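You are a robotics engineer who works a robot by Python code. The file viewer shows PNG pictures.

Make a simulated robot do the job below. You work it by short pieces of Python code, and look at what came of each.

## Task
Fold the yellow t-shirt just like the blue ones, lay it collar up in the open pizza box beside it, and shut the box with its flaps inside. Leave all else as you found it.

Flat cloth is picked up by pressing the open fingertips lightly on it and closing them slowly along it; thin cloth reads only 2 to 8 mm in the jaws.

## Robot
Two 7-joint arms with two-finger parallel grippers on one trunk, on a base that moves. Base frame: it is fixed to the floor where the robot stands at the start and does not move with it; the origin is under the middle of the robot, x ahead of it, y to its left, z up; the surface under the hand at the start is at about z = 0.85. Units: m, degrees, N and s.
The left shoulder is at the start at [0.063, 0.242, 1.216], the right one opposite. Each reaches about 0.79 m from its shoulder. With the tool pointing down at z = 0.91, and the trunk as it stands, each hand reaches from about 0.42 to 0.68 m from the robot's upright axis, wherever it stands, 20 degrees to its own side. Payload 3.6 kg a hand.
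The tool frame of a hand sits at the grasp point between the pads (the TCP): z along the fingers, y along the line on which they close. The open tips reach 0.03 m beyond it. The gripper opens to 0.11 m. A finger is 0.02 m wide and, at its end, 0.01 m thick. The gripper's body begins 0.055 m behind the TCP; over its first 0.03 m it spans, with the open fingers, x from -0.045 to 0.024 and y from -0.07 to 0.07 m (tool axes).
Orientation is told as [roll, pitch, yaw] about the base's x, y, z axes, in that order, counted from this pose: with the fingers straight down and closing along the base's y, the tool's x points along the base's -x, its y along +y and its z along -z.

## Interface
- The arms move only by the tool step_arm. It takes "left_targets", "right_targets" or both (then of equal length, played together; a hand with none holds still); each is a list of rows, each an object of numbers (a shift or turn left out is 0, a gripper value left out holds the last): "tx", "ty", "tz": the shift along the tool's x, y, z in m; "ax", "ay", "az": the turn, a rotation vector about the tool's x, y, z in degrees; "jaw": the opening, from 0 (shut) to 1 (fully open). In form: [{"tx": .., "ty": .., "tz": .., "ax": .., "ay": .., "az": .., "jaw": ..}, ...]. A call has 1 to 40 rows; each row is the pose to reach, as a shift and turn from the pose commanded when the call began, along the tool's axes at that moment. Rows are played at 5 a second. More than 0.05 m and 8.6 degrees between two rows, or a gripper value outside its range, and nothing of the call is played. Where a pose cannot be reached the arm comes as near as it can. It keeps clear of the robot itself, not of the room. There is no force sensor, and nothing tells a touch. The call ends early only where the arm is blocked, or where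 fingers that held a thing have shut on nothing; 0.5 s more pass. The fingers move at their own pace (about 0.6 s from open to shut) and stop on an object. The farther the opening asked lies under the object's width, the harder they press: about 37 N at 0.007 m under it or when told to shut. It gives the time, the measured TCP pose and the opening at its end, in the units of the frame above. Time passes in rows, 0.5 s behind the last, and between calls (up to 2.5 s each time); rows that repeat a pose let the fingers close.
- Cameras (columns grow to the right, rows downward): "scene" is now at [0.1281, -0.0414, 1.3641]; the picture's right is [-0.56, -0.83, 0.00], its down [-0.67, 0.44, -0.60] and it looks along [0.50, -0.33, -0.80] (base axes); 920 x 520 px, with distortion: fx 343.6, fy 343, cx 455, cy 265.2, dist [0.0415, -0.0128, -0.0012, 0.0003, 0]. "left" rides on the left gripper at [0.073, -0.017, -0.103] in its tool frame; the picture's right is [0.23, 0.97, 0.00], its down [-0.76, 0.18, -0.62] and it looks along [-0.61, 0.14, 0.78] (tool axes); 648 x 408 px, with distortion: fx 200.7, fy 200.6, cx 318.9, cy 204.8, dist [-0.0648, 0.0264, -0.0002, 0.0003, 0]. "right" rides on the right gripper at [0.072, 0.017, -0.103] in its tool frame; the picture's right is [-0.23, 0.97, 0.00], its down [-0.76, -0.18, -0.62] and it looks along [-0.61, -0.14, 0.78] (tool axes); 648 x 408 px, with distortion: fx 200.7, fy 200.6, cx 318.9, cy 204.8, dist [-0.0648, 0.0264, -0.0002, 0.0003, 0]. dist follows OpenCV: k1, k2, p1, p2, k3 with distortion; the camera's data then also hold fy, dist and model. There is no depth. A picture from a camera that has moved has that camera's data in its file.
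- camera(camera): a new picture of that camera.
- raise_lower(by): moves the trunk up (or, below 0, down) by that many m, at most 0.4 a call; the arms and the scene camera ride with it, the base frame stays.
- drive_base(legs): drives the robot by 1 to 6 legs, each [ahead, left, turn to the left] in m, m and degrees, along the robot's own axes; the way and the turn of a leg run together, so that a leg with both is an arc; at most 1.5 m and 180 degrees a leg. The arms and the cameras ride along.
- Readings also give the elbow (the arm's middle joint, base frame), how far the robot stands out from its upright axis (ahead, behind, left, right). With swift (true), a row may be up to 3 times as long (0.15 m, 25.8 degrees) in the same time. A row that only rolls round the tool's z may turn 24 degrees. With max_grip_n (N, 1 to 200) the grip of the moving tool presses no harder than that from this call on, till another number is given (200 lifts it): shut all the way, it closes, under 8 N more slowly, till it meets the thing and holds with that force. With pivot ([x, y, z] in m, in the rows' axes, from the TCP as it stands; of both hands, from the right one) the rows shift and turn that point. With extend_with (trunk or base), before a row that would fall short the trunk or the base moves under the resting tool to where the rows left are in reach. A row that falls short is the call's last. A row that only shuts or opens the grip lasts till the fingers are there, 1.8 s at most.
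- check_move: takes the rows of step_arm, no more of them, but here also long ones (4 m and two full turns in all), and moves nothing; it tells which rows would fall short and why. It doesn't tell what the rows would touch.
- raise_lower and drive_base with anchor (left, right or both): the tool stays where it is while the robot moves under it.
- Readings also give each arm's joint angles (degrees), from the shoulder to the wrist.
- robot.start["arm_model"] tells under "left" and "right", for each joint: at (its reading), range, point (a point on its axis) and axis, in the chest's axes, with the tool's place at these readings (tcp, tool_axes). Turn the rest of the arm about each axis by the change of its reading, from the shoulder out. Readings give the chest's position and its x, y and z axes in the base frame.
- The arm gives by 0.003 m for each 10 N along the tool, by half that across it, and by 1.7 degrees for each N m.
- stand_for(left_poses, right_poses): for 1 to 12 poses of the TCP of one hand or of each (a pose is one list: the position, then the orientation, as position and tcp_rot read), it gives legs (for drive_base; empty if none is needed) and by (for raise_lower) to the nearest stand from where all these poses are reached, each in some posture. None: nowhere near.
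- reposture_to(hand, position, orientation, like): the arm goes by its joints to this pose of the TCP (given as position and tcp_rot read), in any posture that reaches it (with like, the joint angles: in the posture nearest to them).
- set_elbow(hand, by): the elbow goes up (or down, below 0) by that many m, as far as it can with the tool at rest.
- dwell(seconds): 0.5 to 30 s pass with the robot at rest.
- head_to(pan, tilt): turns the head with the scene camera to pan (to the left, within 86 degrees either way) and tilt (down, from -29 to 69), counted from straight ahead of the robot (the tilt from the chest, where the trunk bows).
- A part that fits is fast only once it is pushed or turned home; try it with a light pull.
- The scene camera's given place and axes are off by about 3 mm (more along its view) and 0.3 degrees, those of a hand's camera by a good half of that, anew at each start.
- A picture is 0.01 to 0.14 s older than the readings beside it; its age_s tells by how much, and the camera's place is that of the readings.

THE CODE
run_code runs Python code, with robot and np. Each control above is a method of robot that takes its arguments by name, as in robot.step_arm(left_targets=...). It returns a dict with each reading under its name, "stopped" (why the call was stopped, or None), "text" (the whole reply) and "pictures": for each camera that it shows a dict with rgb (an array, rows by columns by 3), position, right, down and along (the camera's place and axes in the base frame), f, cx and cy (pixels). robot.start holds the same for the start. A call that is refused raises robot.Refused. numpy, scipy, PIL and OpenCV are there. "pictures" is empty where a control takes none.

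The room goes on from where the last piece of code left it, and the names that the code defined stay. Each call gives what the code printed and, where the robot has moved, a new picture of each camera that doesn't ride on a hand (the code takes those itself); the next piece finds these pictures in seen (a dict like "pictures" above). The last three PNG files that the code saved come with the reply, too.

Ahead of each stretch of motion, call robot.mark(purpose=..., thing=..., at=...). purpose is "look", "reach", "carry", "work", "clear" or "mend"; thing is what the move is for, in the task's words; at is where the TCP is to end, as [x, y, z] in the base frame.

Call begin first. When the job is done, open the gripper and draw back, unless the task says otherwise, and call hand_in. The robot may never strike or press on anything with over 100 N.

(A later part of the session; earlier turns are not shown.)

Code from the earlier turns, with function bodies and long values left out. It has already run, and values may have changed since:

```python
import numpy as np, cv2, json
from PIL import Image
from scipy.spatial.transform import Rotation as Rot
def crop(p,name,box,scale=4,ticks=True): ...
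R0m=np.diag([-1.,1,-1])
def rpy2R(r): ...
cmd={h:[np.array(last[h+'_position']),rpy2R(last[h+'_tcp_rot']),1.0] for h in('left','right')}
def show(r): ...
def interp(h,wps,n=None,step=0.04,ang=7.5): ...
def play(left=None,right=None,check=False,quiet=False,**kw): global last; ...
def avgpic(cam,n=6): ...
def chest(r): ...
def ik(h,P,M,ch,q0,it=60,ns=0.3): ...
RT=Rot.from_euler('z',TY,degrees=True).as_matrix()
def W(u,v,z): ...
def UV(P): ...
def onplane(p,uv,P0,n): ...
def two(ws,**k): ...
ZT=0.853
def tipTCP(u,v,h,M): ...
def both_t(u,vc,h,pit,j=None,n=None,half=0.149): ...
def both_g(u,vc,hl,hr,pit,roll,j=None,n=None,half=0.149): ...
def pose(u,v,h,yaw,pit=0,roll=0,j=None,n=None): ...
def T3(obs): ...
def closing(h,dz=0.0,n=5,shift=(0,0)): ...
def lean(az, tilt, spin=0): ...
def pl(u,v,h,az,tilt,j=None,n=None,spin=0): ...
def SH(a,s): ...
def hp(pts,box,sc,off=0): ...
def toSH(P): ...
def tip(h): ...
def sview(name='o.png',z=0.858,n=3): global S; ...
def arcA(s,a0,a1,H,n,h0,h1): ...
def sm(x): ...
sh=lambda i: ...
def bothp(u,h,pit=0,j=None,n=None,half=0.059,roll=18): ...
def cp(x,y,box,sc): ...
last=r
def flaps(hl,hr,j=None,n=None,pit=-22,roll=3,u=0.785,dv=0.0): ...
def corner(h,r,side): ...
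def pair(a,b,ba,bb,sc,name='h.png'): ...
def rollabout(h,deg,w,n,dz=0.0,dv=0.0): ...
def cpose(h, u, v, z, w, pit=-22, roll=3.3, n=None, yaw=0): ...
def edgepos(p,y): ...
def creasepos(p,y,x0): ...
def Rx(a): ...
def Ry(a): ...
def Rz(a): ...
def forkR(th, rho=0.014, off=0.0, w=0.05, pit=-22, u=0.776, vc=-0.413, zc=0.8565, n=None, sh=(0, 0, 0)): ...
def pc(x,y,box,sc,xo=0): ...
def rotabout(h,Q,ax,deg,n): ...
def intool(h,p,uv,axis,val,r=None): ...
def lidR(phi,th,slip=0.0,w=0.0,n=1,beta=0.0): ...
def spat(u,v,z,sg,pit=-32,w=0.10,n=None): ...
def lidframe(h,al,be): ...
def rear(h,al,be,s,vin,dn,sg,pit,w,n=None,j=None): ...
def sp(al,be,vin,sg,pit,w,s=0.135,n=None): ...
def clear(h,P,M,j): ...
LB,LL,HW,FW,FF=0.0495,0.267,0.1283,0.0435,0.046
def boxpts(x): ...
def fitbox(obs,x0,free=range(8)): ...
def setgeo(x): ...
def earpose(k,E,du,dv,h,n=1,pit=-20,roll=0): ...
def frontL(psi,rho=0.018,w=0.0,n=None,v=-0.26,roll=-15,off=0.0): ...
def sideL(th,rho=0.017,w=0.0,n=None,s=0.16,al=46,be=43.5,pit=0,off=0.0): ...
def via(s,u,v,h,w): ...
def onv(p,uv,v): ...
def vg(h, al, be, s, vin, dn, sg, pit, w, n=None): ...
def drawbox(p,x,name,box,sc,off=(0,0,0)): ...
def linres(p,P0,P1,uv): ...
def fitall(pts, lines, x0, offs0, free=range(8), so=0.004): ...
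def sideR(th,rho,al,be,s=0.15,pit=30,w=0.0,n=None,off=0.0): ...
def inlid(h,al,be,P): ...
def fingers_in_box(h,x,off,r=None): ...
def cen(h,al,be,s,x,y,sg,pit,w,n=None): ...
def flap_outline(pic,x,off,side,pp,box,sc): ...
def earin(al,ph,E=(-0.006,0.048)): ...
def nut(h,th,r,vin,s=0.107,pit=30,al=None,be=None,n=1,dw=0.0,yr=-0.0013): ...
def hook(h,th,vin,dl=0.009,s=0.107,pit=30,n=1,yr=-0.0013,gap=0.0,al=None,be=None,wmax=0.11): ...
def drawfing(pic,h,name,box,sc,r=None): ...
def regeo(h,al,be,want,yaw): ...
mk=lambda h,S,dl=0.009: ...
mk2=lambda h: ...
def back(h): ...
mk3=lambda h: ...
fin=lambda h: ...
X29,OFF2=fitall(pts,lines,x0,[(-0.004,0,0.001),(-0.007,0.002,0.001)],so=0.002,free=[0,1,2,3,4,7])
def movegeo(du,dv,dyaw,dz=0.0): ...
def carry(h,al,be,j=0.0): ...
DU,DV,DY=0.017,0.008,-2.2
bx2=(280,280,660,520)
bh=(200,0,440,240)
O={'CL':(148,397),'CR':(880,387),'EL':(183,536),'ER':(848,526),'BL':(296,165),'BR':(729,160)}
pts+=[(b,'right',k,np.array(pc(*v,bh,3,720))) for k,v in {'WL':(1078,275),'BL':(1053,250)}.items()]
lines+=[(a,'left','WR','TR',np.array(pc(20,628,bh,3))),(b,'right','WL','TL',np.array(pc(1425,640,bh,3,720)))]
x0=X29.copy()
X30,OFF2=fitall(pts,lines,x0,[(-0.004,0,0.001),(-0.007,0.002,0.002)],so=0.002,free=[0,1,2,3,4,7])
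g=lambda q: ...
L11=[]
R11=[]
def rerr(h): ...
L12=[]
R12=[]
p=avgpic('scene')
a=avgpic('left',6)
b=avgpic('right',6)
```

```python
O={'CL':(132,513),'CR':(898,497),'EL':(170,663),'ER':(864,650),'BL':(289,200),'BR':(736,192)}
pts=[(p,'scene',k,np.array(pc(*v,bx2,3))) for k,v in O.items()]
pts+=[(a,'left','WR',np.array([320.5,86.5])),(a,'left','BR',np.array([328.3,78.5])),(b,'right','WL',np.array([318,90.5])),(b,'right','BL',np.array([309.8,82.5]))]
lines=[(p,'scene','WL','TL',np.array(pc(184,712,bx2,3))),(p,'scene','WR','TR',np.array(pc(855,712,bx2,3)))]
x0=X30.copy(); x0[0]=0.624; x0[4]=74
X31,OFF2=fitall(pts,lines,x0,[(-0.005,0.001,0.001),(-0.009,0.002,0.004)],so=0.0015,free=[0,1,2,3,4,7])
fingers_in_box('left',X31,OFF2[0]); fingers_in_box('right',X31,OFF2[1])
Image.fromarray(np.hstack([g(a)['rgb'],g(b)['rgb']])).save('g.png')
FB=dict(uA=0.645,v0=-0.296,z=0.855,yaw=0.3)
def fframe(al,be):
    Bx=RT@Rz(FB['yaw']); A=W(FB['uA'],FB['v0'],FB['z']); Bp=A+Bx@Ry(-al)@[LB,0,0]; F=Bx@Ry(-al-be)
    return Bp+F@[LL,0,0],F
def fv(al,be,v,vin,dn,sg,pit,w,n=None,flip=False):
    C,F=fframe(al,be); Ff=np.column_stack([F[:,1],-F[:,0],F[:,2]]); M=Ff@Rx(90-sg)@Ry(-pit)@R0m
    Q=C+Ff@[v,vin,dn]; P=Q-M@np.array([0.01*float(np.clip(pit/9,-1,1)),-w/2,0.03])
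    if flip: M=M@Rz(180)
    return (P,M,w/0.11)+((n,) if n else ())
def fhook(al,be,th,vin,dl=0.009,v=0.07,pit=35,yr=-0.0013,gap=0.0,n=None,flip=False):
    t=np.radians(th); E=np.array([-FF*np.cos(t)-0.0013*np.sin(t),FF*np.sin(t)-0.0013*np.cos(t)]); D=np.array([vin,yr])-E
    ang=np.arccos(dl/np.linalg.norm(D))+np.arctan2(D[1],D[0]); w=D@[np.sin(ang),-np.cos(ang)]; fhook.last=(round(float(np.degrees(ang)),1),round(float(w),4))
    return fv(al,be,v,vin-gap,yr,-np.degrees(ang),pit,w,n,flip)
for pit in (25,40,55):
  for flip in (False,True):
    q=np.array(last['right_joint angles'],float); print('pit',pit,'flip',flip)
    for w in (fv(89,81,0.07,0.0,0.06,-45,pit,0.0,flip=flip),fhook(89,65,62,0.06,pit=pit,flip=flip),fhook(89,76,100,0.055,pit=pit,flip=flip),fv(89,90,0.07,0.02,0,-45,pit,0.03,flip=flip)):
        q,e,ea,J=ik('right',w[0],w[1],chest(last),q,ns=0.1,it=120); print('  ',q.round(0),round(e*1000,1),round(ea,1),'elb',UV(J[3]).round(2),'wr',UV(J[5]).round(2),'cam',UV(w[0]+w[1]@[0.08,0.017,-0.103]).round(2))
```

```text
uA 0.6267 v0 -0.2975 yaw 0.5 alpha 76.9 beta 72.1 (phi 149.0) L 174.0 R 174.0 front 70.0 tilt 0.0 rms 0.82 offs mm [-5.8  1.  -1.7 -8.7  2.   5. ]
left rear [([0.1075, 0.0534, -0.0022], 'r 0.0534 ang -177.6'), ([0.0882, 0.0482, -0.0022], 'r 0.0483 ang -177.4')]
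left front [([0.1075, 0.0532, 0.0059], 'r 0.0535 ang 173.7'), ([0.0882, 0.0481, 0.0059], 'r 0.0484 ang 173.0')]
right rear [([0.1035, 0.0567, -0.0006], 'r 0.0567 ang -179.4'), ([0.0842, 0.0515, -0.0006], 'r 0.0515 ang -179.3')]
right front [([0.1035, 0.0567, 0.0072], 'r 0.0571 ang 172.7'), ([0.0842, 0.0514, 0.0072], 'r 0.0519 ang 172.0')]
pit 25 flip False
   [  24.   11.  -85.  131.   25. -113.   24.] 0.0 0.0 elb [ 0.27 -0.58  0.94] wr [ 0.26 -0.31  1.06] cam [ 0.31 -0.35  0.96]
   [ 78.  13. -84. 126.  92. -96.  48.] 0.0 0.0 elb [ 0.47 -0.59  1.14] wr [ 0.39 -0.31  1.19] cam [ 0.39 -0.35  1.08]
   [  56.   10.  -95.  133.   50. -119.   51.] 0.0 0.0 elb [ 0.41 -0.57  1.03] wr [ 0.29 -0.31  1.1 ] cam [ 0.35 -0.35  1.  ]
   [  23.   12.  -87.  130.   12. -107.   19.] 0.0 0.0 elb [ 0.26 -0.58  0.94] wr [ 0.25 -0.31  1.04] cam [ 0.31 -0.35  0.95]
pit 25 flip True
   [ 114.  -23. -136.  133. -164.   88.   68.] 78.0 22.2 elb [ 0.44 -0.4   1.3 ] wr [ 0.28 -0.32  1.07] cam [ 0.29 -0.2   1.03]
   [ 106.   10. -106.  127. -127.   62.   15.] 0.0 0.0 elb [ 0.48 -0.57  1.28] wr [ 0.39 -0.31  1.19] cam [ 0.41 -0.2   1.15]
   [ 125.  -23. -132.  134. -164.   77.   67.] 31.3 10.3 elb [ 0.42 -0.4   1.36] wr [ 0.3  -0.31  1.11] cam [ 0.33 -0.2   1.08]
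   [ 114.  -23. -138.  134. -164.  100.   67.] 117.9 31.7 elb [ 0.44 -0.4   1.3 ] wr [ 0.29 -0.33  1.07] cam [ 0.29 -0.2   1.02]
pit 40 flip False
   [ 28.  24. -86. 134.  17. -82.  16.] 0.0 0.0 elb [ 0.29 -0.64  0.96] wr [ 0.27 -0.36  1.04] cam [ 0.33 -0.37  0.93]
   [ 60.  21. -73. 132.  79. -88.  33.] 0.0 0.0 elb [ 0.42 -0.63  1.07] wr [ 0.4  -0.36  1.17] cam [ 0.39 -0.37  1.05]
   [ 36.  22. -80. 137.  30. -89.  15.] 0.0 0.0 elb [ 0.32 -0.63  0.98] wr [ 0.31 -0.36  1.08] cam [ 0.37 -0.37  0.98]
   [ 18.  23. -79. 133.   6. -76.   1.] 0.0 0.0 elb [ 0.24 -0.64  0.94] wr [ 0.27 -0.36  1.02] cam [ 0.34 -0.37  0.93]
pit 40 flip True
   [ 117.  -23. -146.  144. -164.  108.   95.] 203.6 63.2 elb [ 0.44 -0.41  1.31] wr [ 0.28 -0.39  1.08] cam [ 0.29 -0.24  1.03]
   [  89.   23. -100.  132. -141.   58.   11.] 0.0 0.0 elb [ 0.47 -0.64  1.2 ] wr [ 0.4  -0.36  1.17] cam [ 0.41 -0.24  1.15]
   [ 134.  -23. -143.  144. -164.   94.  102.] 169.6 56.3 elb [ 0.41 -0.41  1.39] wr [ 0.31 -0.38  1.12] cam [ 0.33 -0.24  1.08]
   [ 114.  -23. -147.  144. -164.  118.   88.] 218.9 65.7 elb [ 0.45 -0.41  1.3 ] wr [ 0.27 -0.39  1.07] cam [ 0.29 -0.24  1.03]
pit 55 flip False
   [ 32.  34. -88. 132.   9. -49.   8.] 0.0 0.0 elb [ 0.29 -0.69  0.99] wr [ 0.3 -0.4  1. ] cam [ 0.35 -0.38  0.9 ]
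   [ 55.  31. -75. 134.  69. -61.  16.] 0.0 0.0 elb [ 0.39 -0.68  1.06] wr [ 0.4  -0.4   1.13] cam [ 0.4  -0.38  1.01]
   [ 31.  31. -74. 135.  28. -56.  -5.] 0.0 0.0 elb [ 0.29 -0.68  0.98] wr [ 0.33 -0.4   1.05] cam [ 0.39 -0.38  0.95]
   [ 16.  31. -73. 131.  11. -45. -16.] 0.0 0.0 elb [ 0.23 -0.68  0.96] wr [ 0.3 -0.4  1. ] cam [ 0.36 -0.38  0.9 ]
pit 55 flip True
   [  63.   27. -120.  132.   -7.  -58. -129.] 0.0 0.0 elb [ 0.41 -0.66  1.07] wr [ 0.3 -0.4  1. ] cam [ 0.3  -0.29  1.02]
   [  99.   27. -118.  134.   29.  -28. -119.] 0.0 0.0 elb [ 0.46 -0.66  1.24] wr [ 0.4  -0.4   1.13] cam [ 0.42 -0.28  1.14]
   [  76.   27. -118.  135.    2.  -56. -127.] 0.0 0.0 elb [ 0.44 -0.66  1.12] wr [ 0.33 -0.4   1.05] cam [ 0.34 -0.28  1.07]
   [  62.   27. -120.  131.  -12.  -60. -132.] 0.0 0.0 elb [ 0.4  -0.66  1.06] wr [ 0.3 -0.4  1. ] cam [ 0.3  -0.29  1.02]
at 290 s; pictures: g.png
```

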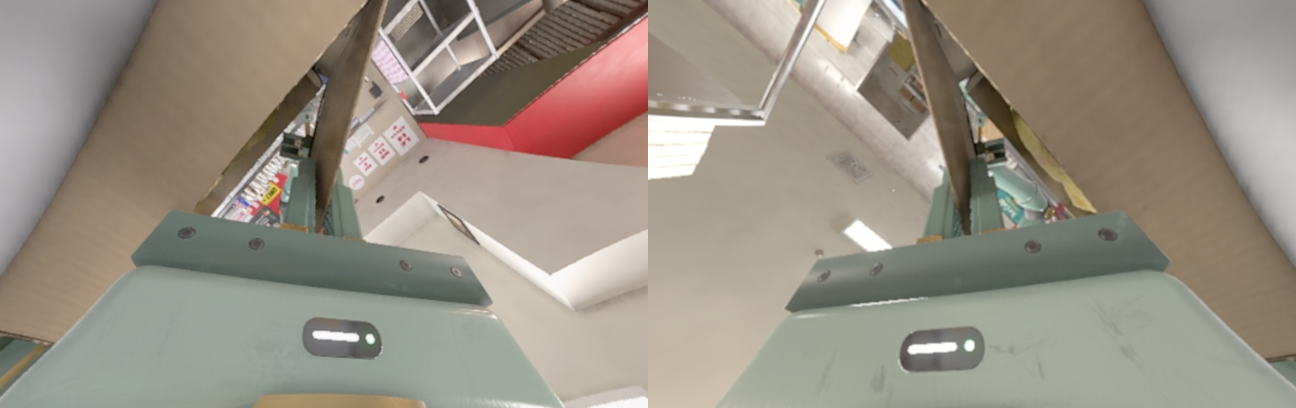

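```python
def boxcloud(x,off=(0,0,0)):
    P=boxpts(x); out=[]
    def quad(a,b,c,d,n=14,m=14):
        for s in np.linspace(0,1,n):
            for t in np.linspace(0,1,m): out.append((P[a]*(1-s)+P[b]*s)*(1-t)+(P[d]*(1-s)+P[c]*s)*t)
    quad('BL','BR','CR','CL',40,40); quad('eL','eR','ER','EL',40,8); quad('TL','TR','tR','tL',40,6); quad('AL','AR','BR','BL',40,6)
    for k in 'LR': quad('W'+k,'T'+k,'t'+k,'A'+k,40,6); quad('N'+k,'c'+k,'F'+k,'K'+k,40,6)
    return np.array(out)+RT@np.array(off,float)
def handdist(h,w,C):
    P,M,j=w[:3]; q=(C-P)@M; g=j*0.055; k=1 if h=='right' else -1
    B={'f+':((-0.01,g,0.0),(0.01,g+0.01,0.03)),'f-':((-0.01,-g-0.01,0.0),(0.01,-g,0.03)),'F+':((-0.01,g,-0.055),(0.01,g+0.016,0.0)),'F-':((-0.01,-g-0.016,-0.055),(0.01,-g,0.0)),
       'body':((-0.045,-0.07,-0.09),(0.024,0.07,-0.055)),'wrist':((-0.042,-0.042,-0.21),(0.042,0.042,-0.09)),'cam':((0.03,k*0.017-0.022,-0.13),(0.097,k*0.017+0.022,-0.09))}
    o={}
    for n,(lo,hi) in B.items():
        d=np.maximum(np.maximum(np.array(lo)-q,q-np.array(hi)),0); o[n]=int(round(np.linalg.norm(d,axis=1).min()*1000))
    cs=np.array([[a[i][0],a[j_][1],a[l][2]] for a in B.values() for i in(0,1) for j_ in(0,1) for l in(0,1)]); X=np.array([UV(P+M@c) for c in cs]); on=(X[:,0]>0.32)&(X[:,1]>-0.55)
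    o['table']=int(round((X[on,2].min()-ZT)*1000)) if on.any() else None
    return o
from scipy.spatial.transform import Slerp
def slerp(M0,M1,f): return M0@Rot.from_rotvec(Rot.from_matrix(M0.T@M1).as_rotvec()*f).as_matrix()
MF=fv(89,81,0.07,0,0.06,-45,40,0.0)[1]; print((RT.T@MF).round(2))
def lead(M,u,v,h,j=0.0,n=None,sign=1):
    cs=np.array([[x,y*(0.01+j*0.055),0.03] for x in(-0.01,0.01) for y in(-1,1)]); c=cs[np.argmax(sign*(cs@(RT.T@M).T)[:,0])]
    return (W(u,v,ZT+h)-M@c,M,j)+((n,) if n else ())
movegeo(DU-0.011,DV,DY,-0.002); AL,BE=89,59
L13=interp('left',[carry('left',89,59)+(1,)])
P0,M0,_=carry('right',89,59); Bp,F=lidframe('right',89,59)
P1=P0+F[:,2]*0.0095
print('turn',np.degrees(Rot.from_matrix(M0.T@MF).magnitude()))
R13=interp('right',[(P1,M0,0.032/0.11,1),(P1-F[:,1]*0.04,M0,0.032/0.11,1),(P1-F[:,1]*0.078+F[:,0]*0.004,slerp(M0,MF,0.05),0.03/0.11,1),
    (tipTCP(0.46,-0.47,0.10,slerp(M0,MF,0.3)),slerp(M0,MF,0.3),0.15),(tipTCP(0.375,-0.465,0.07,slerp(M0,MF,0.65)),slerp(M0,MF,0.65),0.0),(tipTCP(0.325,-0.425,0.045,slerp(M0,MF,0.92)),slerp(M0,MF,0.92),0.0),
    (tipTCP(0.318,-0.33,0.03,MF),MF,0.0),lead(MF,0.332,-0.218,0.03)],step=0.045)
xc=X31.copy(); xc[6]=150; Cb=boxcloud(xc,(-0.006,0.002,0.003))
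for w in R13: print(UV(w[0]+0.03*w[1][:,2]).round(3),handdist('right',w,Cb))
c=play(L13,R13,check=True)
```

```text
[[ 0.37 -0.82  0.44]
 [-0.76 -0.    0.65]
 [-0.53 -0.57 -0.63]]
turn 41.570805056529636
[ 0.54  -0.371  0.944] {'f+': 7, 'f-': 3, 'F+': 11, 'F-': 4, 'body': 14, 'wrist': 49, 'cam': 67, 'table': 27}
[ 0.541 -0.411  0.944] {'f+': 15, 'f-': 3, 'F+': 19, 'F-': 11, 'body': 54, 'wrist': 89, 'cam': 106, 'table': 33}
[ 0.538 -0.449  0.946] {'f+': 28, 'f-': 19, 'F+': 53, 'F-': 48, 'body': 91, 'wrist': 125, 'cam': 145, 'table': 37}
[ 0.499 -0.459  0.949] {'f+': 41, 'f-': 29, 'F+': 66, 'F-': 56, 'body': 95, 'wrist': 129, 'cam': 156, 'table': 47}
[ 0.46  -0.47   0.953] {'f+': 54, 'f-': 47, 'F+': 78, 'F-': 68, 'body': 100, 'wrist': 133, 'cam': 167, 'table': 80}
[ 0.432 -0.468  0.943] {'f+': 47, 'f-': 57, 'F+': 71, 'F-': 76, 'body': 91, 'wrist': 124, 'cam': 162, 'table': 73}
[ 0.403 -0.467  0.933] {'f+': 40, 'f-': 47, 'F+': 65, 'F-': 74, 'body': 84, 'wrist': 122, 'cam': 157, 'table': 65}
[ 0.375 -0.465  0.923] {'f+': 33, 'f-': 37, 'F+': 59, 'F-': 64, 'body': 84, 'wrist': 127, 'cam': 155, 'table': 58}
[ 0.35  -0.445  0.91 ] {'f+': 12, 'f-': 14, 'F+': 42, 'F-': 42, 'body': 71, 'wrist': 111, 'cam': 137, 'table': 46}
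[ 0.325 -0.425  0.898] {'f+': 17, 'f-': 10, 'F+': 37, 'F-': 31, 'body': 59, 'wrist': 103, 'cam': 124, 'table': 34}
[ 0.323 -0.393  0.893] {'f+': 19, 'f-': 11, 'F+': 32, 'F-': 22, 'body': 43, 'wrist': 87, 'cam': 100, 'table': 35}
[ 0.32  -0.362  0.888] {'f+': 21, 'f-': 14, 'F+': 34, 'F-': 22, 'body': 41, 'wrist': 76, 'cam': 79, 'table': 30}
[ 0.318 -0.33   0.883] {'f+': 24, 'f-': 15, 'F+': 37, 'F-': 24, 'body': 45, 'wrist': 64, 'cam': 61, 'table': 25}
[ 0.319 -0.29   0.883] {'f+': 23, 'f-': 15, 'F+': 36, 'F-': 23, 'body': 44, 'wrist': 63, 'cam': 41, 'table': 25}
[ 0.319 -0.25   0.883] {'f+': 22, 'f-': 13, 'F+': 35, 'F-': 22, 'body': 44, 'wrist': 62, 'cam': 39, 'table': 24}
[ 0.32  -0.21   0.883] {'f+': 21, 'f-': 12, 'F+': 34, 'F-': 21, 'body': 43, 'wrist': 61, 'cam': 38, 'table': 24}
right hand would fall short: row 9, 10, 11, 12, 13, 14, 15, 16 (row 9: joint 4 at its end (1 is at the shoulder); short by 0.011 m and 2.0 degrees; the last pose is in reach with the trunk moved by 0.15 m; with extend_with the robot looks for a place from which the rows are in reach)
at 290 s; pictures: scene
```

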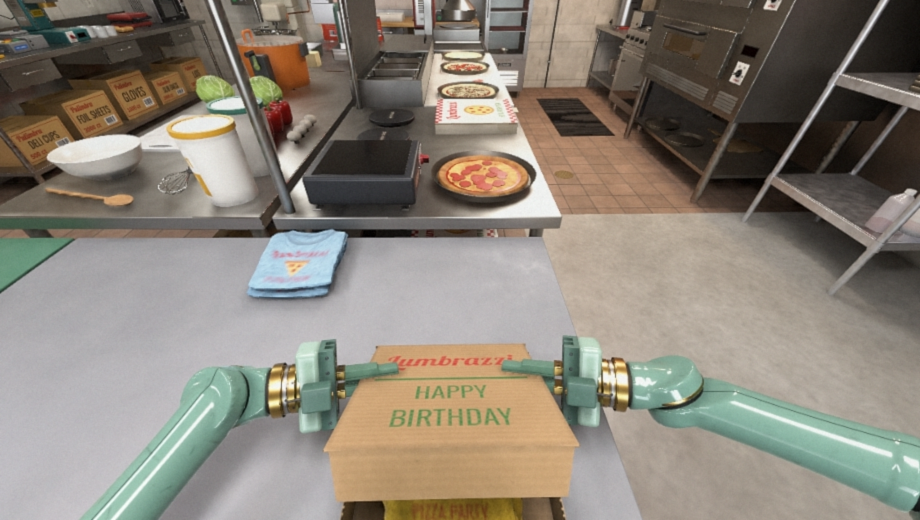

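```python
c0,C0=chest(last)
Mstop=None
hookseq=[fhook(89,65,62,0.06,pit=40),fhook(89,70,80,0.06,pit=40),fhook(89,76,100,0.055,pit=40),fv(89,90,0.07,0.02,0,-45,40,0.03)]
print((RT.T@cmd['left'][1]).round(2))
def Mfrom(z,y):
    z=np.array(z,float); z/=np.linalg.norm(z); y=np.array(y,float); y-=z*(y@z); y/=np.linalg.norm(y); return RT@np.column_stack([np.cross(y,z),y,z])
stops={'A':Mfrom((0.25,-0.6,-0.75),(1,0,0)),'B':Mfrom((0.1,-0.75,-0.65),(1,0,0))}
for nm,d in(('back .08',(-0.08,0,0)),('back .11',(-0.11,0,0)),('up .10',(-0.02,0,0.10)),('back .06 left .03',(-0.06,-0.03,0))):
    ch=(c0+RT@np.array(d),C0); print(nm)
    q=np.array(last['right_joint angles'],float); o=[]
    for w in R13[2:]+hookseq:
        q,e,ea,J=ik('right',w[0],w[1],ch,q,ns=0.05); o.append((int(q[3]),round(e*1000)))
    print('  right',o,q.round(0))
    q=np.array(last['left_joint angles'],float); q,e,ea,J=ik('left',*L13[0][:2],ch,q,ns=0.05); print('  left pinch',q.round(0),round(e*1000),UV(J[3]).round(2))
    for k,M in stops.items():
        q2,e,ea,J=ik('left',*lead(M,0.652,-0.225,0.03,sign=-1)[:2],ch,q,ns=0.05,it=120); print('  stop',k,q2.round(0),round(e*1000),UV(J[3]).round(2))
```

```text
[[ 0.82  0.53  0.21]
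 [ 0.26 -0.02 -0.96]
 [-0.51  0.85 -0.15]]
back .08
  right [(84, 0), (98, 0), (110, 0), (117, 0), (124, 0), (130, 0), (136, 0), (141, 0), (142, 0), (141, 0), (139, 0), (137, 0), (132, 0), (127, 0), (117, 0), (123, 0), (126, 0), (125, 0)] [ 30.  23. -75. 125.  18. -69.  -1.]
  left pinch [  24.   20.  -13.   87.  122.  -80. -112.] 0 [0.21 0.04 0.96]
  stop A [ 53.  16. -37.  61.  89. -79. -45.] 0 [0.33 0.01 1.04]
  stop B [ 58.  10. -28.  38. 103. -89. -61.] 0 [ 0.36 -0.02  1.07]
back .11
  right [(75, 0), (91, 0), (103, 0), (112, 0), (119, 0), (126, 0), (132, 0), (138, 0), (138, 0), (137, 0), (136, 0), (133, 0), (129, 0), (124, 0), (111, 0), (117, 0), (121, 0), (121, 0)] [ 35.  24. -75. 121.  21. -65.  -1.]
  left pinch [  30.   17.  -13.   78.  123.  -83. -113.] 0 [0.21 0.03 0.97]
  stop A [ 58.  11. -35.  47.  89. -78. -53.] 0 [ 0.33 -0.02  1.07]
  stop B [ 65.   2.  -3.  22.  81. -92. -69.] 11 [ 0.35 -0.05  1.1 ]
up .10
  right [(78, 0), (92, 0), (103, 0), (109, 0), (114, 0), (119, 0), (124, 0), (127, 0), (127, 0), (126, 0), (124, 0), (122, 0), (118, 0), (114, 0), (120, 0), (122, 0), (120, 0), (113, 0)] [  6.  22. -68. 114.  -4. -48. -14.]
  left pinch [  12.   15.   -8.   82.  122.  -84. -127.] 0 [0.21 0.02 1.04]
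  stop A [ 37.  14. -30.  65.  79. -72. -54.] 0 [0.33 0.   1.09]
  stop B [ 44.  10. -25.  44.  97. -81. -70.] 0 [ 0.37 -0.02  1.11]
back .06 left .03
  right [(91, 0), (104, 0), (115, 0), (123, 0), (129, 0), (135, 0), (140, 0), (144, 4), (143, 0), (142, 0), (139, 0), (136, 0), (131, 0), (125, 0), (117, 0), (122, 0), (125, 0), (123, 0)] [ 29.  18. -78. 123.  15. -73.   3.]
  left pinch [  20.   23.  -10.   90.  126.  -83. -111.] 0 [0.21 0.03 0.96]
  stop A [ 48.  22. -35.  69.  91. -81. -43.] 0 [0.33 0.01 1.03]
  stop B [ 53.  16. -28.  50. 106. -91. -56.] 0 [ 0.35 -0.02  1.05]
at 290 s; pictures: none, as the robot has not moved
```

```python
robot.mark(purpose='clear',thing='pizza box lid',at=[float(x) for x in R13[2][0]])
r=play(L13,R13[:3],max_grip_n=200) if False else None
# left keeps its light grip; only the right's limit is lifted
r=play(None,R13[:3],max_grip_n=200)
p=avgpic('scene'); crop(p,'s.png',bx2,3)
a=avgpic('left',6); b=avgpic('right',6); Image.fromarray(np.hstack([g(a)['rgb'],g(b)['rgb']])).save('g.png'); pair(g(a),g(b),(250,20,390,160),(250,0,390,140),5)
print(rerr('left'))
```

```text
t 290.9 stopped None
  left [0.5235, -0.2326, 0.9548] [79.7, -30.4, -166.7] w 0.0078 q [11.2, 30.9, -17.9, 104.8, 122.8, -66.4, -114.7] elb [0.235, 0.0749, 0.967]
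  right [0.4927, -0.5183, 0.9513] [-78.2, -31.0, 156.2] w 0.0288 q [41.7, 63.3, -69.1, 102.5, -27.6, 43.1, -3.7] elb [0.209, -0.828, 1.1081]
  base [0.0877, -0.3066, -4.9] chest [0.1298, -0.3116, 1.2375] [0.9906, -0.0866, -0.1061] trunk [-0.351, 0.412] out [0.47, 0.31, 0.46, 0.58]
  err right [ 0.6 -0.3  0.2] mm 0.2 deg
(array([0.5, 0.1, 1.4]), array([0.11, 0.02, 0.  ]))
at 291 s; pictures: scene, s.png, g.png, h.png
```

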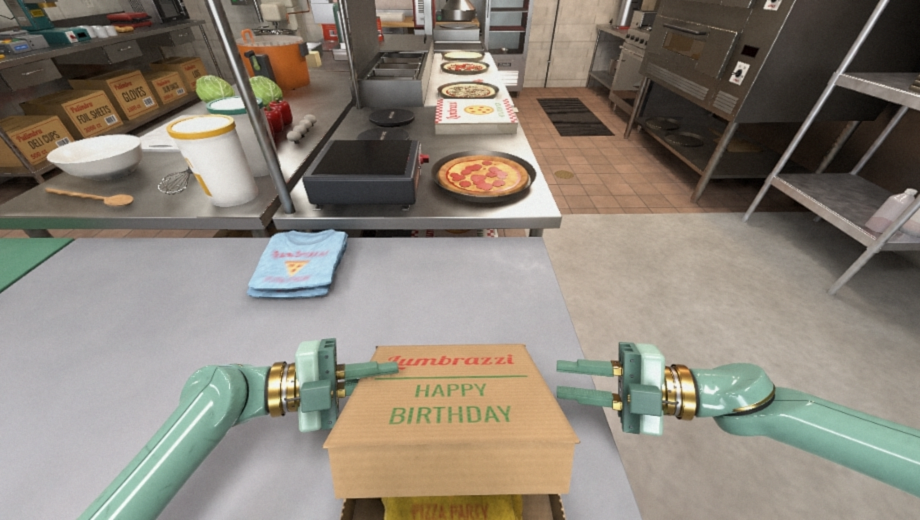

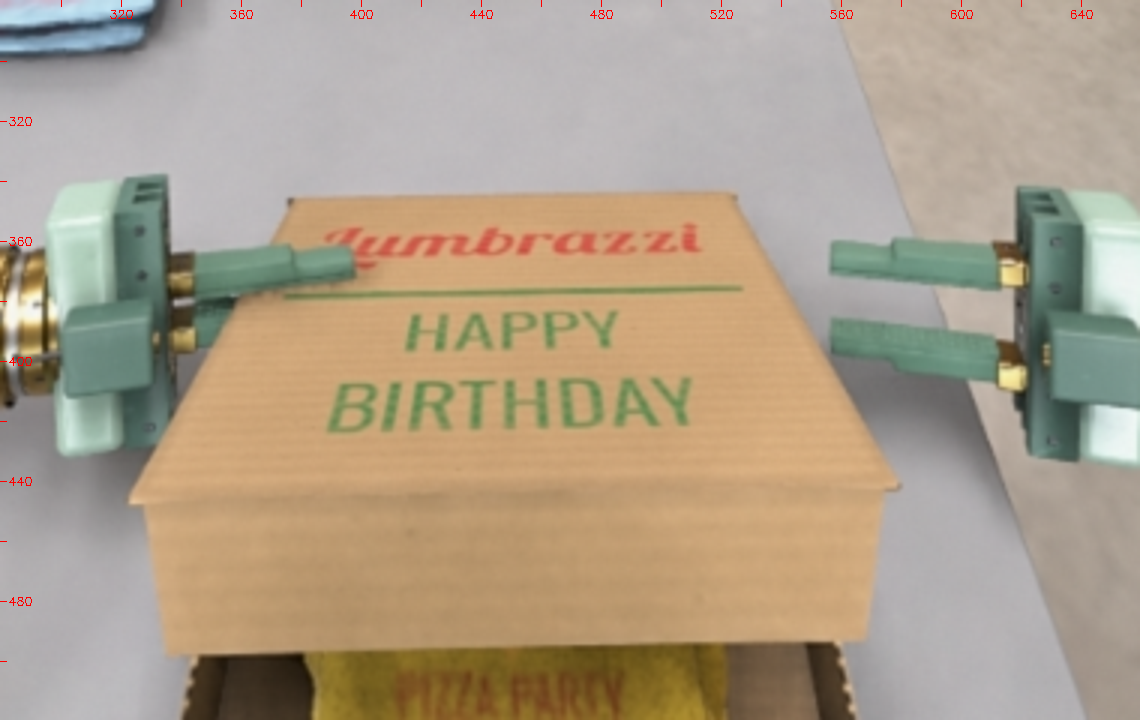

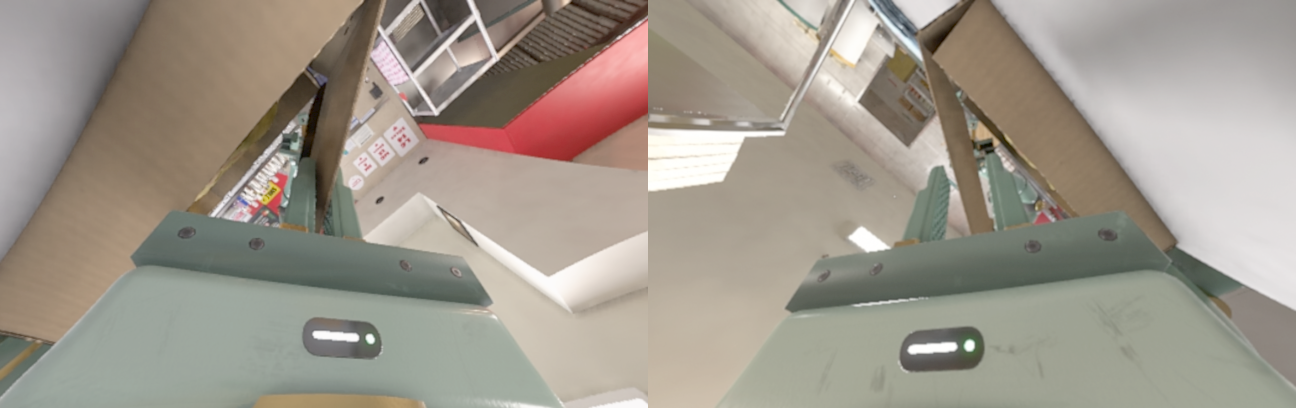

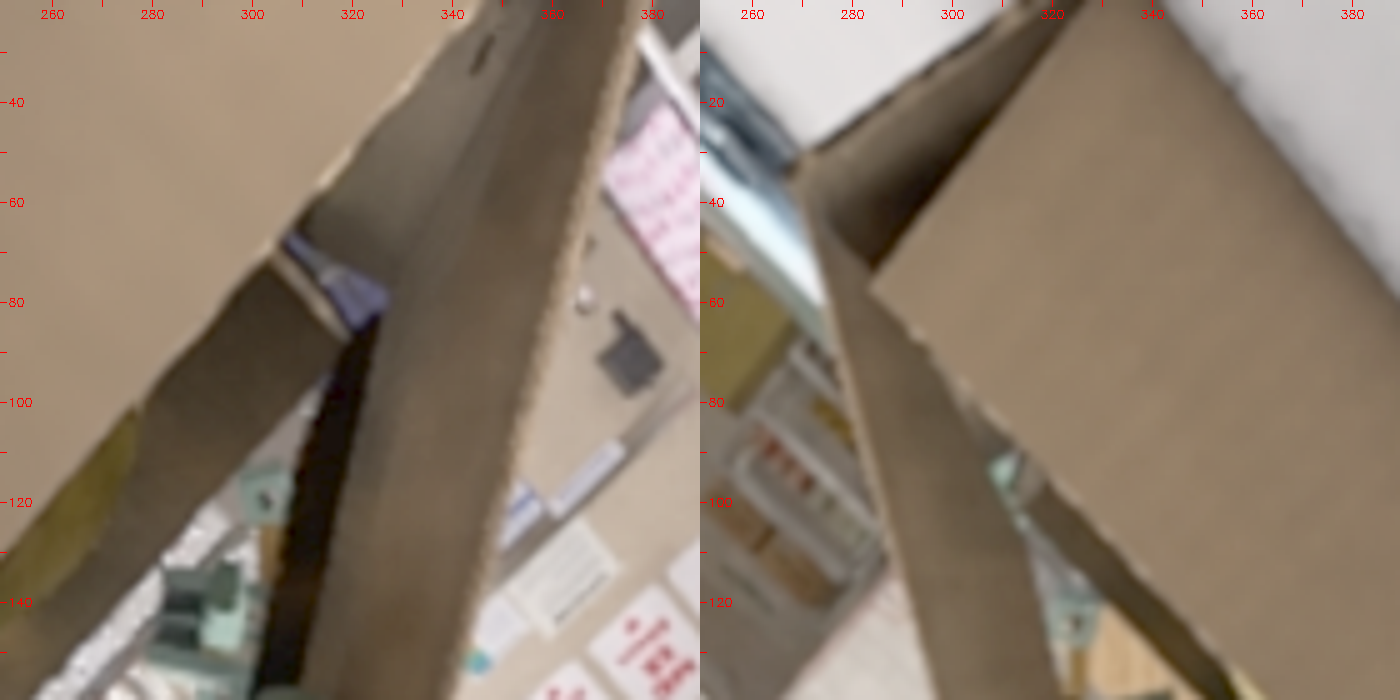

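```python
robot.mark(purpose='reach',thing='pizza box front wall',at=[float(x) for x in R13[-1][0]])
old={h:(np.array(last[h+'_position']),rpy2R(last[h+'_tcp_rot'])) for h in('left','right')}
r=robot.raise_lower(by=0.10,anchor='both'); last=r; show(r)
r=robot.head_to(pan=0,tilt=62); last=r
for h in old: print(h,((np.array(r[h+'_position'])-old[h][0])*1000).round(1),round(np.degrees(Rot.from_matrix(rpy2R(r[h+'_tcp_rot']).T@old[h][1]).magnitude()),2))
print(r['text'][-400:])
p=avgpic('scene'); crop(p,'s.png',(300,160,620,440),3.5)
```

```text
t 293.1 stopped None
  left [0.5236, -0.2319, 0.9543] [80.1, -30.0, -167.1] w 0.0078 q [10.8, 22.3, -19.0, 80.6, 129.0, -73.8, -133.8] elb [0.2269, 0.0331, 1.0491]
  right [0.4921, -0.5179, 0.9509] [-78.3, -31.0, 156.3] w 0.0288 q [35.3, 49.6, -71.6, 78.6, -28.5, 55.0, -18.7] elb [0.2161, -0.782, 1.1523]
  base [0.0877, -0.3066, -4.9] chest [0.1085, -0.3092, 1.3354] [0.9951, -0.087, -0.0472] trunk [-0.451, 0.312] out [0.47, 0.31, 0.42, 0.53]
left [ 0.1  0.7 -0.5] 0.56
right [-0.6  0.3 -0.2] 0.1
: 0.0288
right_joint angles: [35.3, 49.7, -71.6, 78.6, -28.5, 55.0, -18.7]
right_elbow: [0.2161, -0.782, 1.1523]
trunk travel left (down, up): [-0.451, 0.312]
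robot x, y, heading: [0.0877, -0.3066, -4.9]
stands out: [0.47, 0.31, 0.42, 0.53]
chest position: [0.1085, -0.3092, 1.3354]
chest axes: [[0.9951, -0.087, -0.0472], [0.0871, 0.9962, 0.0], [0.047, -0.0041, 0.9989]]
head pan, tilt: [-0.1, 62.0]
at 294 s; pictures: scene, s.png
```

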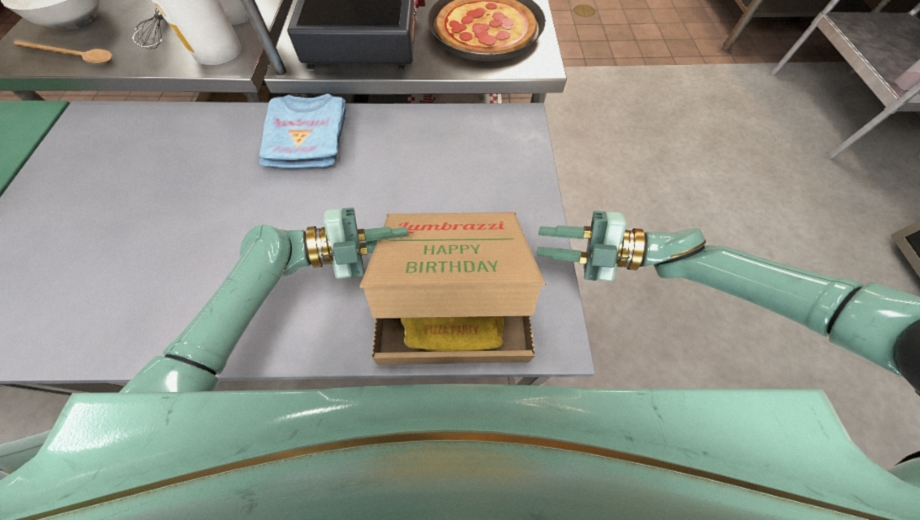

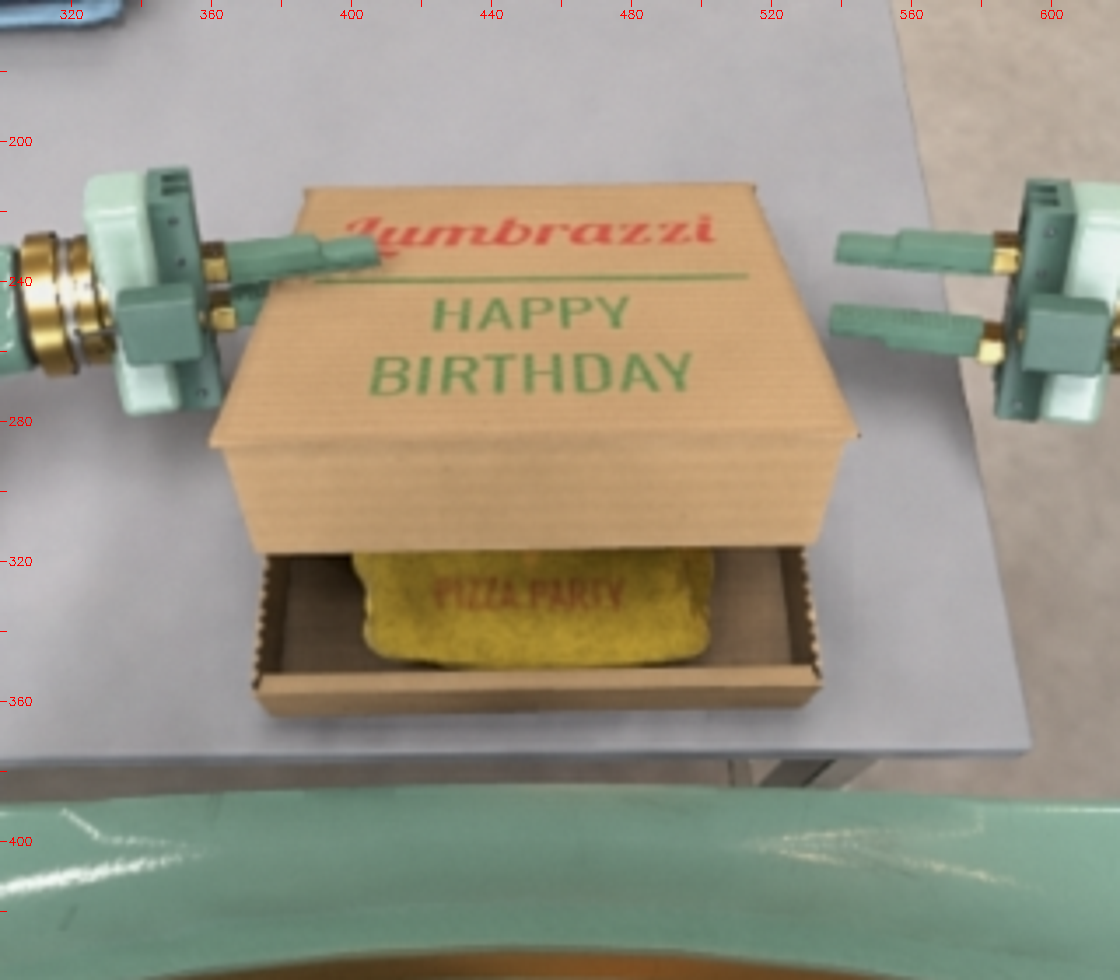

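```python
bx3=(300,160,620,440)
O={'BL':(305,190),'BR':(755,185),'CL':(210,444),'CR':(860,435),'EL':(257,553),'ER':(816,543),'TL':(252,689),'TR':(823,686),'tL':(270,715),'tR':(806,707)}
obs=[(p,k,np.array(pc(*v,bx3,3.5))) for k,v in O.items()]
X32=fitbox(obs,X31,free=[0,1,2,3,4,7])
drawbox(p,X32,'s.png',bx3,3.5); drawfing(p,'left','s.png',bx3,3.5); drawfing(p,'right','s.png',bx3,3.5)
print(rerr('left'),rerr('right'))
R14=R13[3:]
c=play(None,R14,check=True)
```

```text
uA 0.6221 v0 -0.2978 yaw 0.3 alpha 70.5 beta 77.8 (phi 148.3) L 174.0 R 174.0 front 69.9 tilt 0.0 rms 0.67
(array([0.5, 0.8, 0.9]), array([-0.09, -0.47, -0.2 ])) (array([0., 0., 0.]), array([-0.02, -0.13,  0.17]))
right hand would fall short: row 13 (row 13: the arm would meet the robot's body; short by 0.03 m and 0.0 degrees; the last pose is in reach with the trunk moved by 0.05 m; with extend_with the robot looks for a place from which the rows are in reach)
at 294 s; pictures: scene, s.png
```

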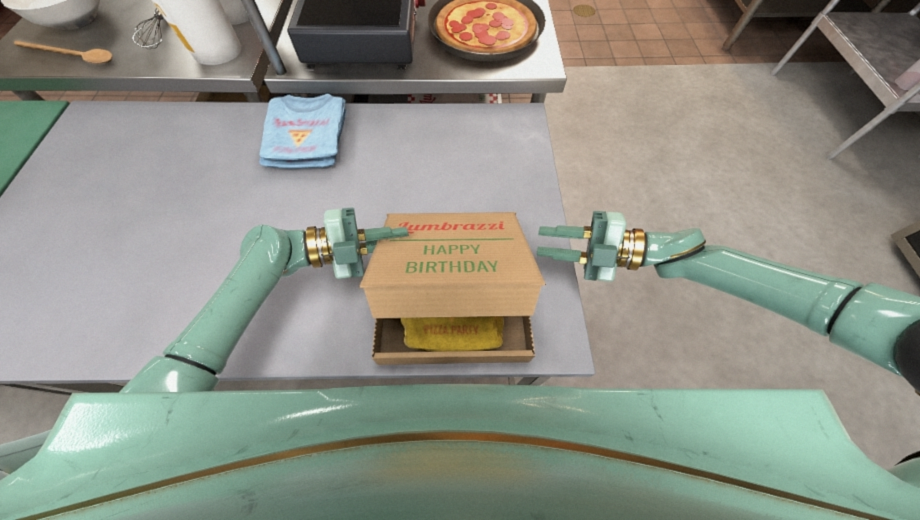

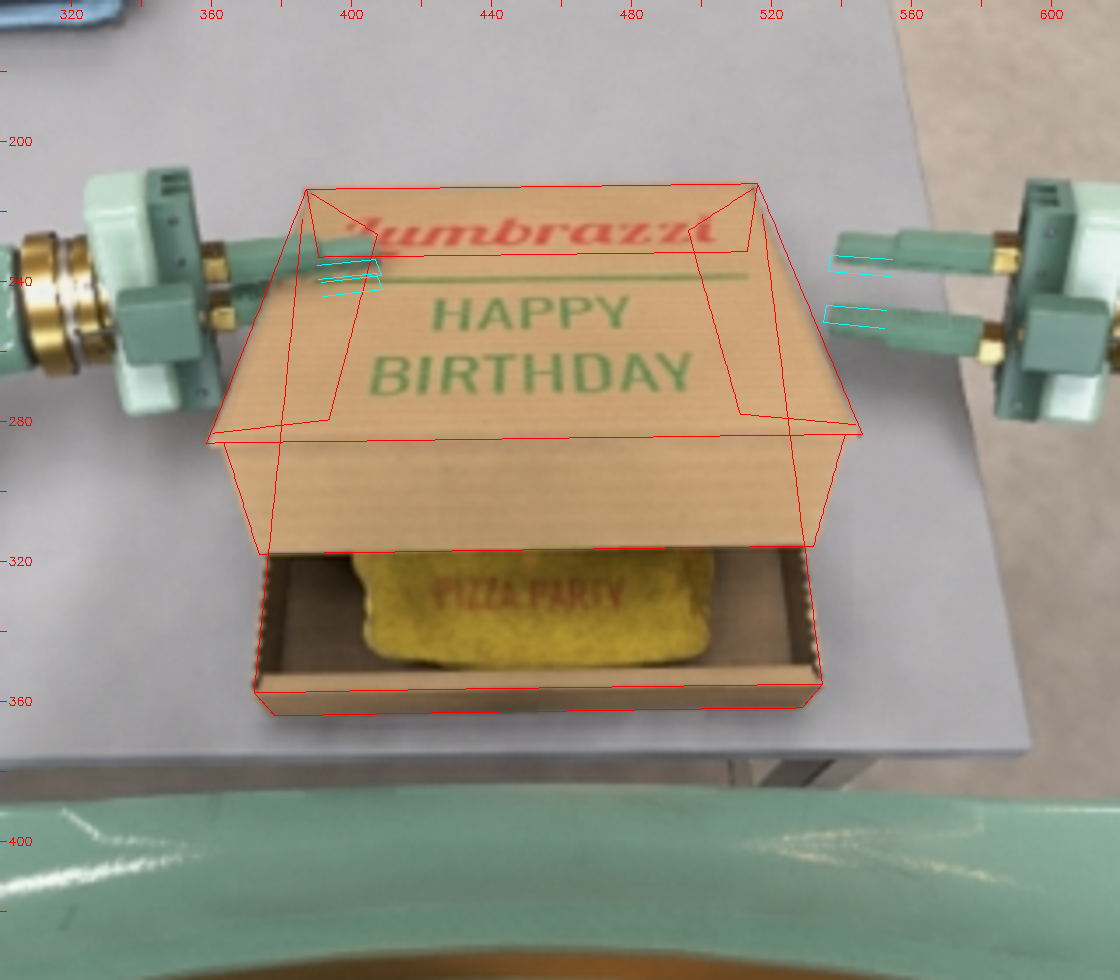

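```python
MF=fv(89,81,0.07,0,0.06,-56,40,0.0)[1]; M1=cmd['right'][1]; print((RT.T@MF).round(2))
R14=interp('right',[(tipTCP(0.46,-0.472,0.10,slerp(M1,MF,0.25)),slerp(M1,MF,0.25),0.15),(tipTCP(0.375,-0.468,0.07,slerp(M1,MF,0.6)),slerp(M1,MF,0.6),0.0),(tipTCP(0.322,-0.43,0.045,slerp(M1,MF,0.9)),slerp(M1,MF,0.9),0.0),
    (tipTCP(0.316,-0.335,0.03,MF),MF,0.0),lead(MF,0.333,-0.228,0.03)],step=0.048)
xc=X32.copy(); xc[6]=150; Cb=boxcloud(xc,(-0.004,0.003,0.003))
for w in R14[3:]: print(UV(w[0]+0.03*w[1][:,2]).round(3),handdist('right',w,Cb))
push=[lead(MF,u,-0.228,0.03) for u in(0.345,0.358,0.37)]
c=play(None,R14+push,check=True)
if 'every' in c['text']:
    r=play(None,R14)
    p=avgpic('scene'); crop(p,'s.png',bx3,3.5); drawfing(p,'right','s.png',bx3,3.5)
    b=avgpic('right',4); drawbox(b,X32,'h.png',(140,0,500,270),3,(-0.003,0.003,0.002)); drawfing(b,'right','h.png',(140,0,500,270),3)
```

```text
[[ 0.27 -0.91  0.31]
 [-0.76 -0.    0.64]
 [-0.59 -0.41 -0.7 ]]
[ 0.404 -0.469  0.933] {'f+': 44, 'f-': 50, 'F+': 71, 'F-': 78, 'body': 87, 'wrist': 125, 'cam': 163, 'table': 65}
[ 0.375 -0.468  0.923] {'f+': 38, 'f-': 41, 'F+': 65, 'F-': 69, 'body': 85, 'wrist': 127, 'cam': 160, 'table': 58}
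[ 0.349 -0.449  0.91 ] {'f+': 16, 'f-': 18, 'F+': 46, 'F-': 47, 'body': 72, 'wrist': 112, 'cam': 142, 'table': 46}
[ 0.322 -0.43   0.898] {'f+': 19, 'f-': 12, 'F+': 39, 'F-': 33, 'body': 55, 'wrist': 98, 'cam': 127, 'table': 39}
[ 0.32  -0.398  0.893] {'f+': 20, 'f-': 11, 'F+': 29, 'F-': 18, 'body': 33, 'wrist': 76, 'cam': 101, 'table': 34}
[ 0.318 -0.367  0.888] {'f+': 22, 'f-': 13, 'F+': 31, 'F-': 18, 'body': 32, 'wrist': 64, 'cam': 79, 'table': 29}
[ 0.316 -0.335  0.883] {'f+': 24, 'f-': 15, 'F+': 33, 'F-': 18, 'body': 34, 'wrist': 58, 'cam': 59, 'table': 28}
[ 0.318 -0.297  0.884] {'f+': 22, 'f-': 13, 'F+': 32, 'F-': 17, 'body': 32, 'wrist': 56, 'cam': 38, 'table': 25}
[ 0.319 -0.259  0.884] {'f+': 20, 'f-': 11, 'F+': 30, 'F-': 15, 'body': 30, 'wrist': 56, 'cam': 31, 'table': 25}
[ 0.321 -0.22   0.885] {'f+': 19, 'f-': 9, 'F+': 28, 'F-': 13, 'body': 28, 'wrist': 56, 'cam': 30, 'table': 26}
every row is in reach
t 299.0 stopped None
  left [0.5235, -0.2323, 0.9543] [80.0, -30.0, -166.9] w 0.0078 q [10.7, 22.1, -19.0, 80.3, 128.8, -73.6, -133.9] elb [0.2269, 0.032, 1.0511]
  right [0.2926, -0.2636, 0.9046] [-30.5, -36.0, 105.0] w 0.0 q [39.5, 22.9, -109.1, 117.0, 7.7, -62.0, 38.1] elb [0.269, -0.6621, 1.0918]
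  base [0.0877, -0.3066, -4.9] chest [0.1084, -0.3092, 1.3371] [0.9951, -0.087, -0.0465] trunk [-0.451, 0.312] out [0.47, 0.31, 0.42, 0.4]
  err right [ 0.4 -0.1 -1.2] mm 0.3 deg
at 299 s; pictures: scene, s.png, h.png
```

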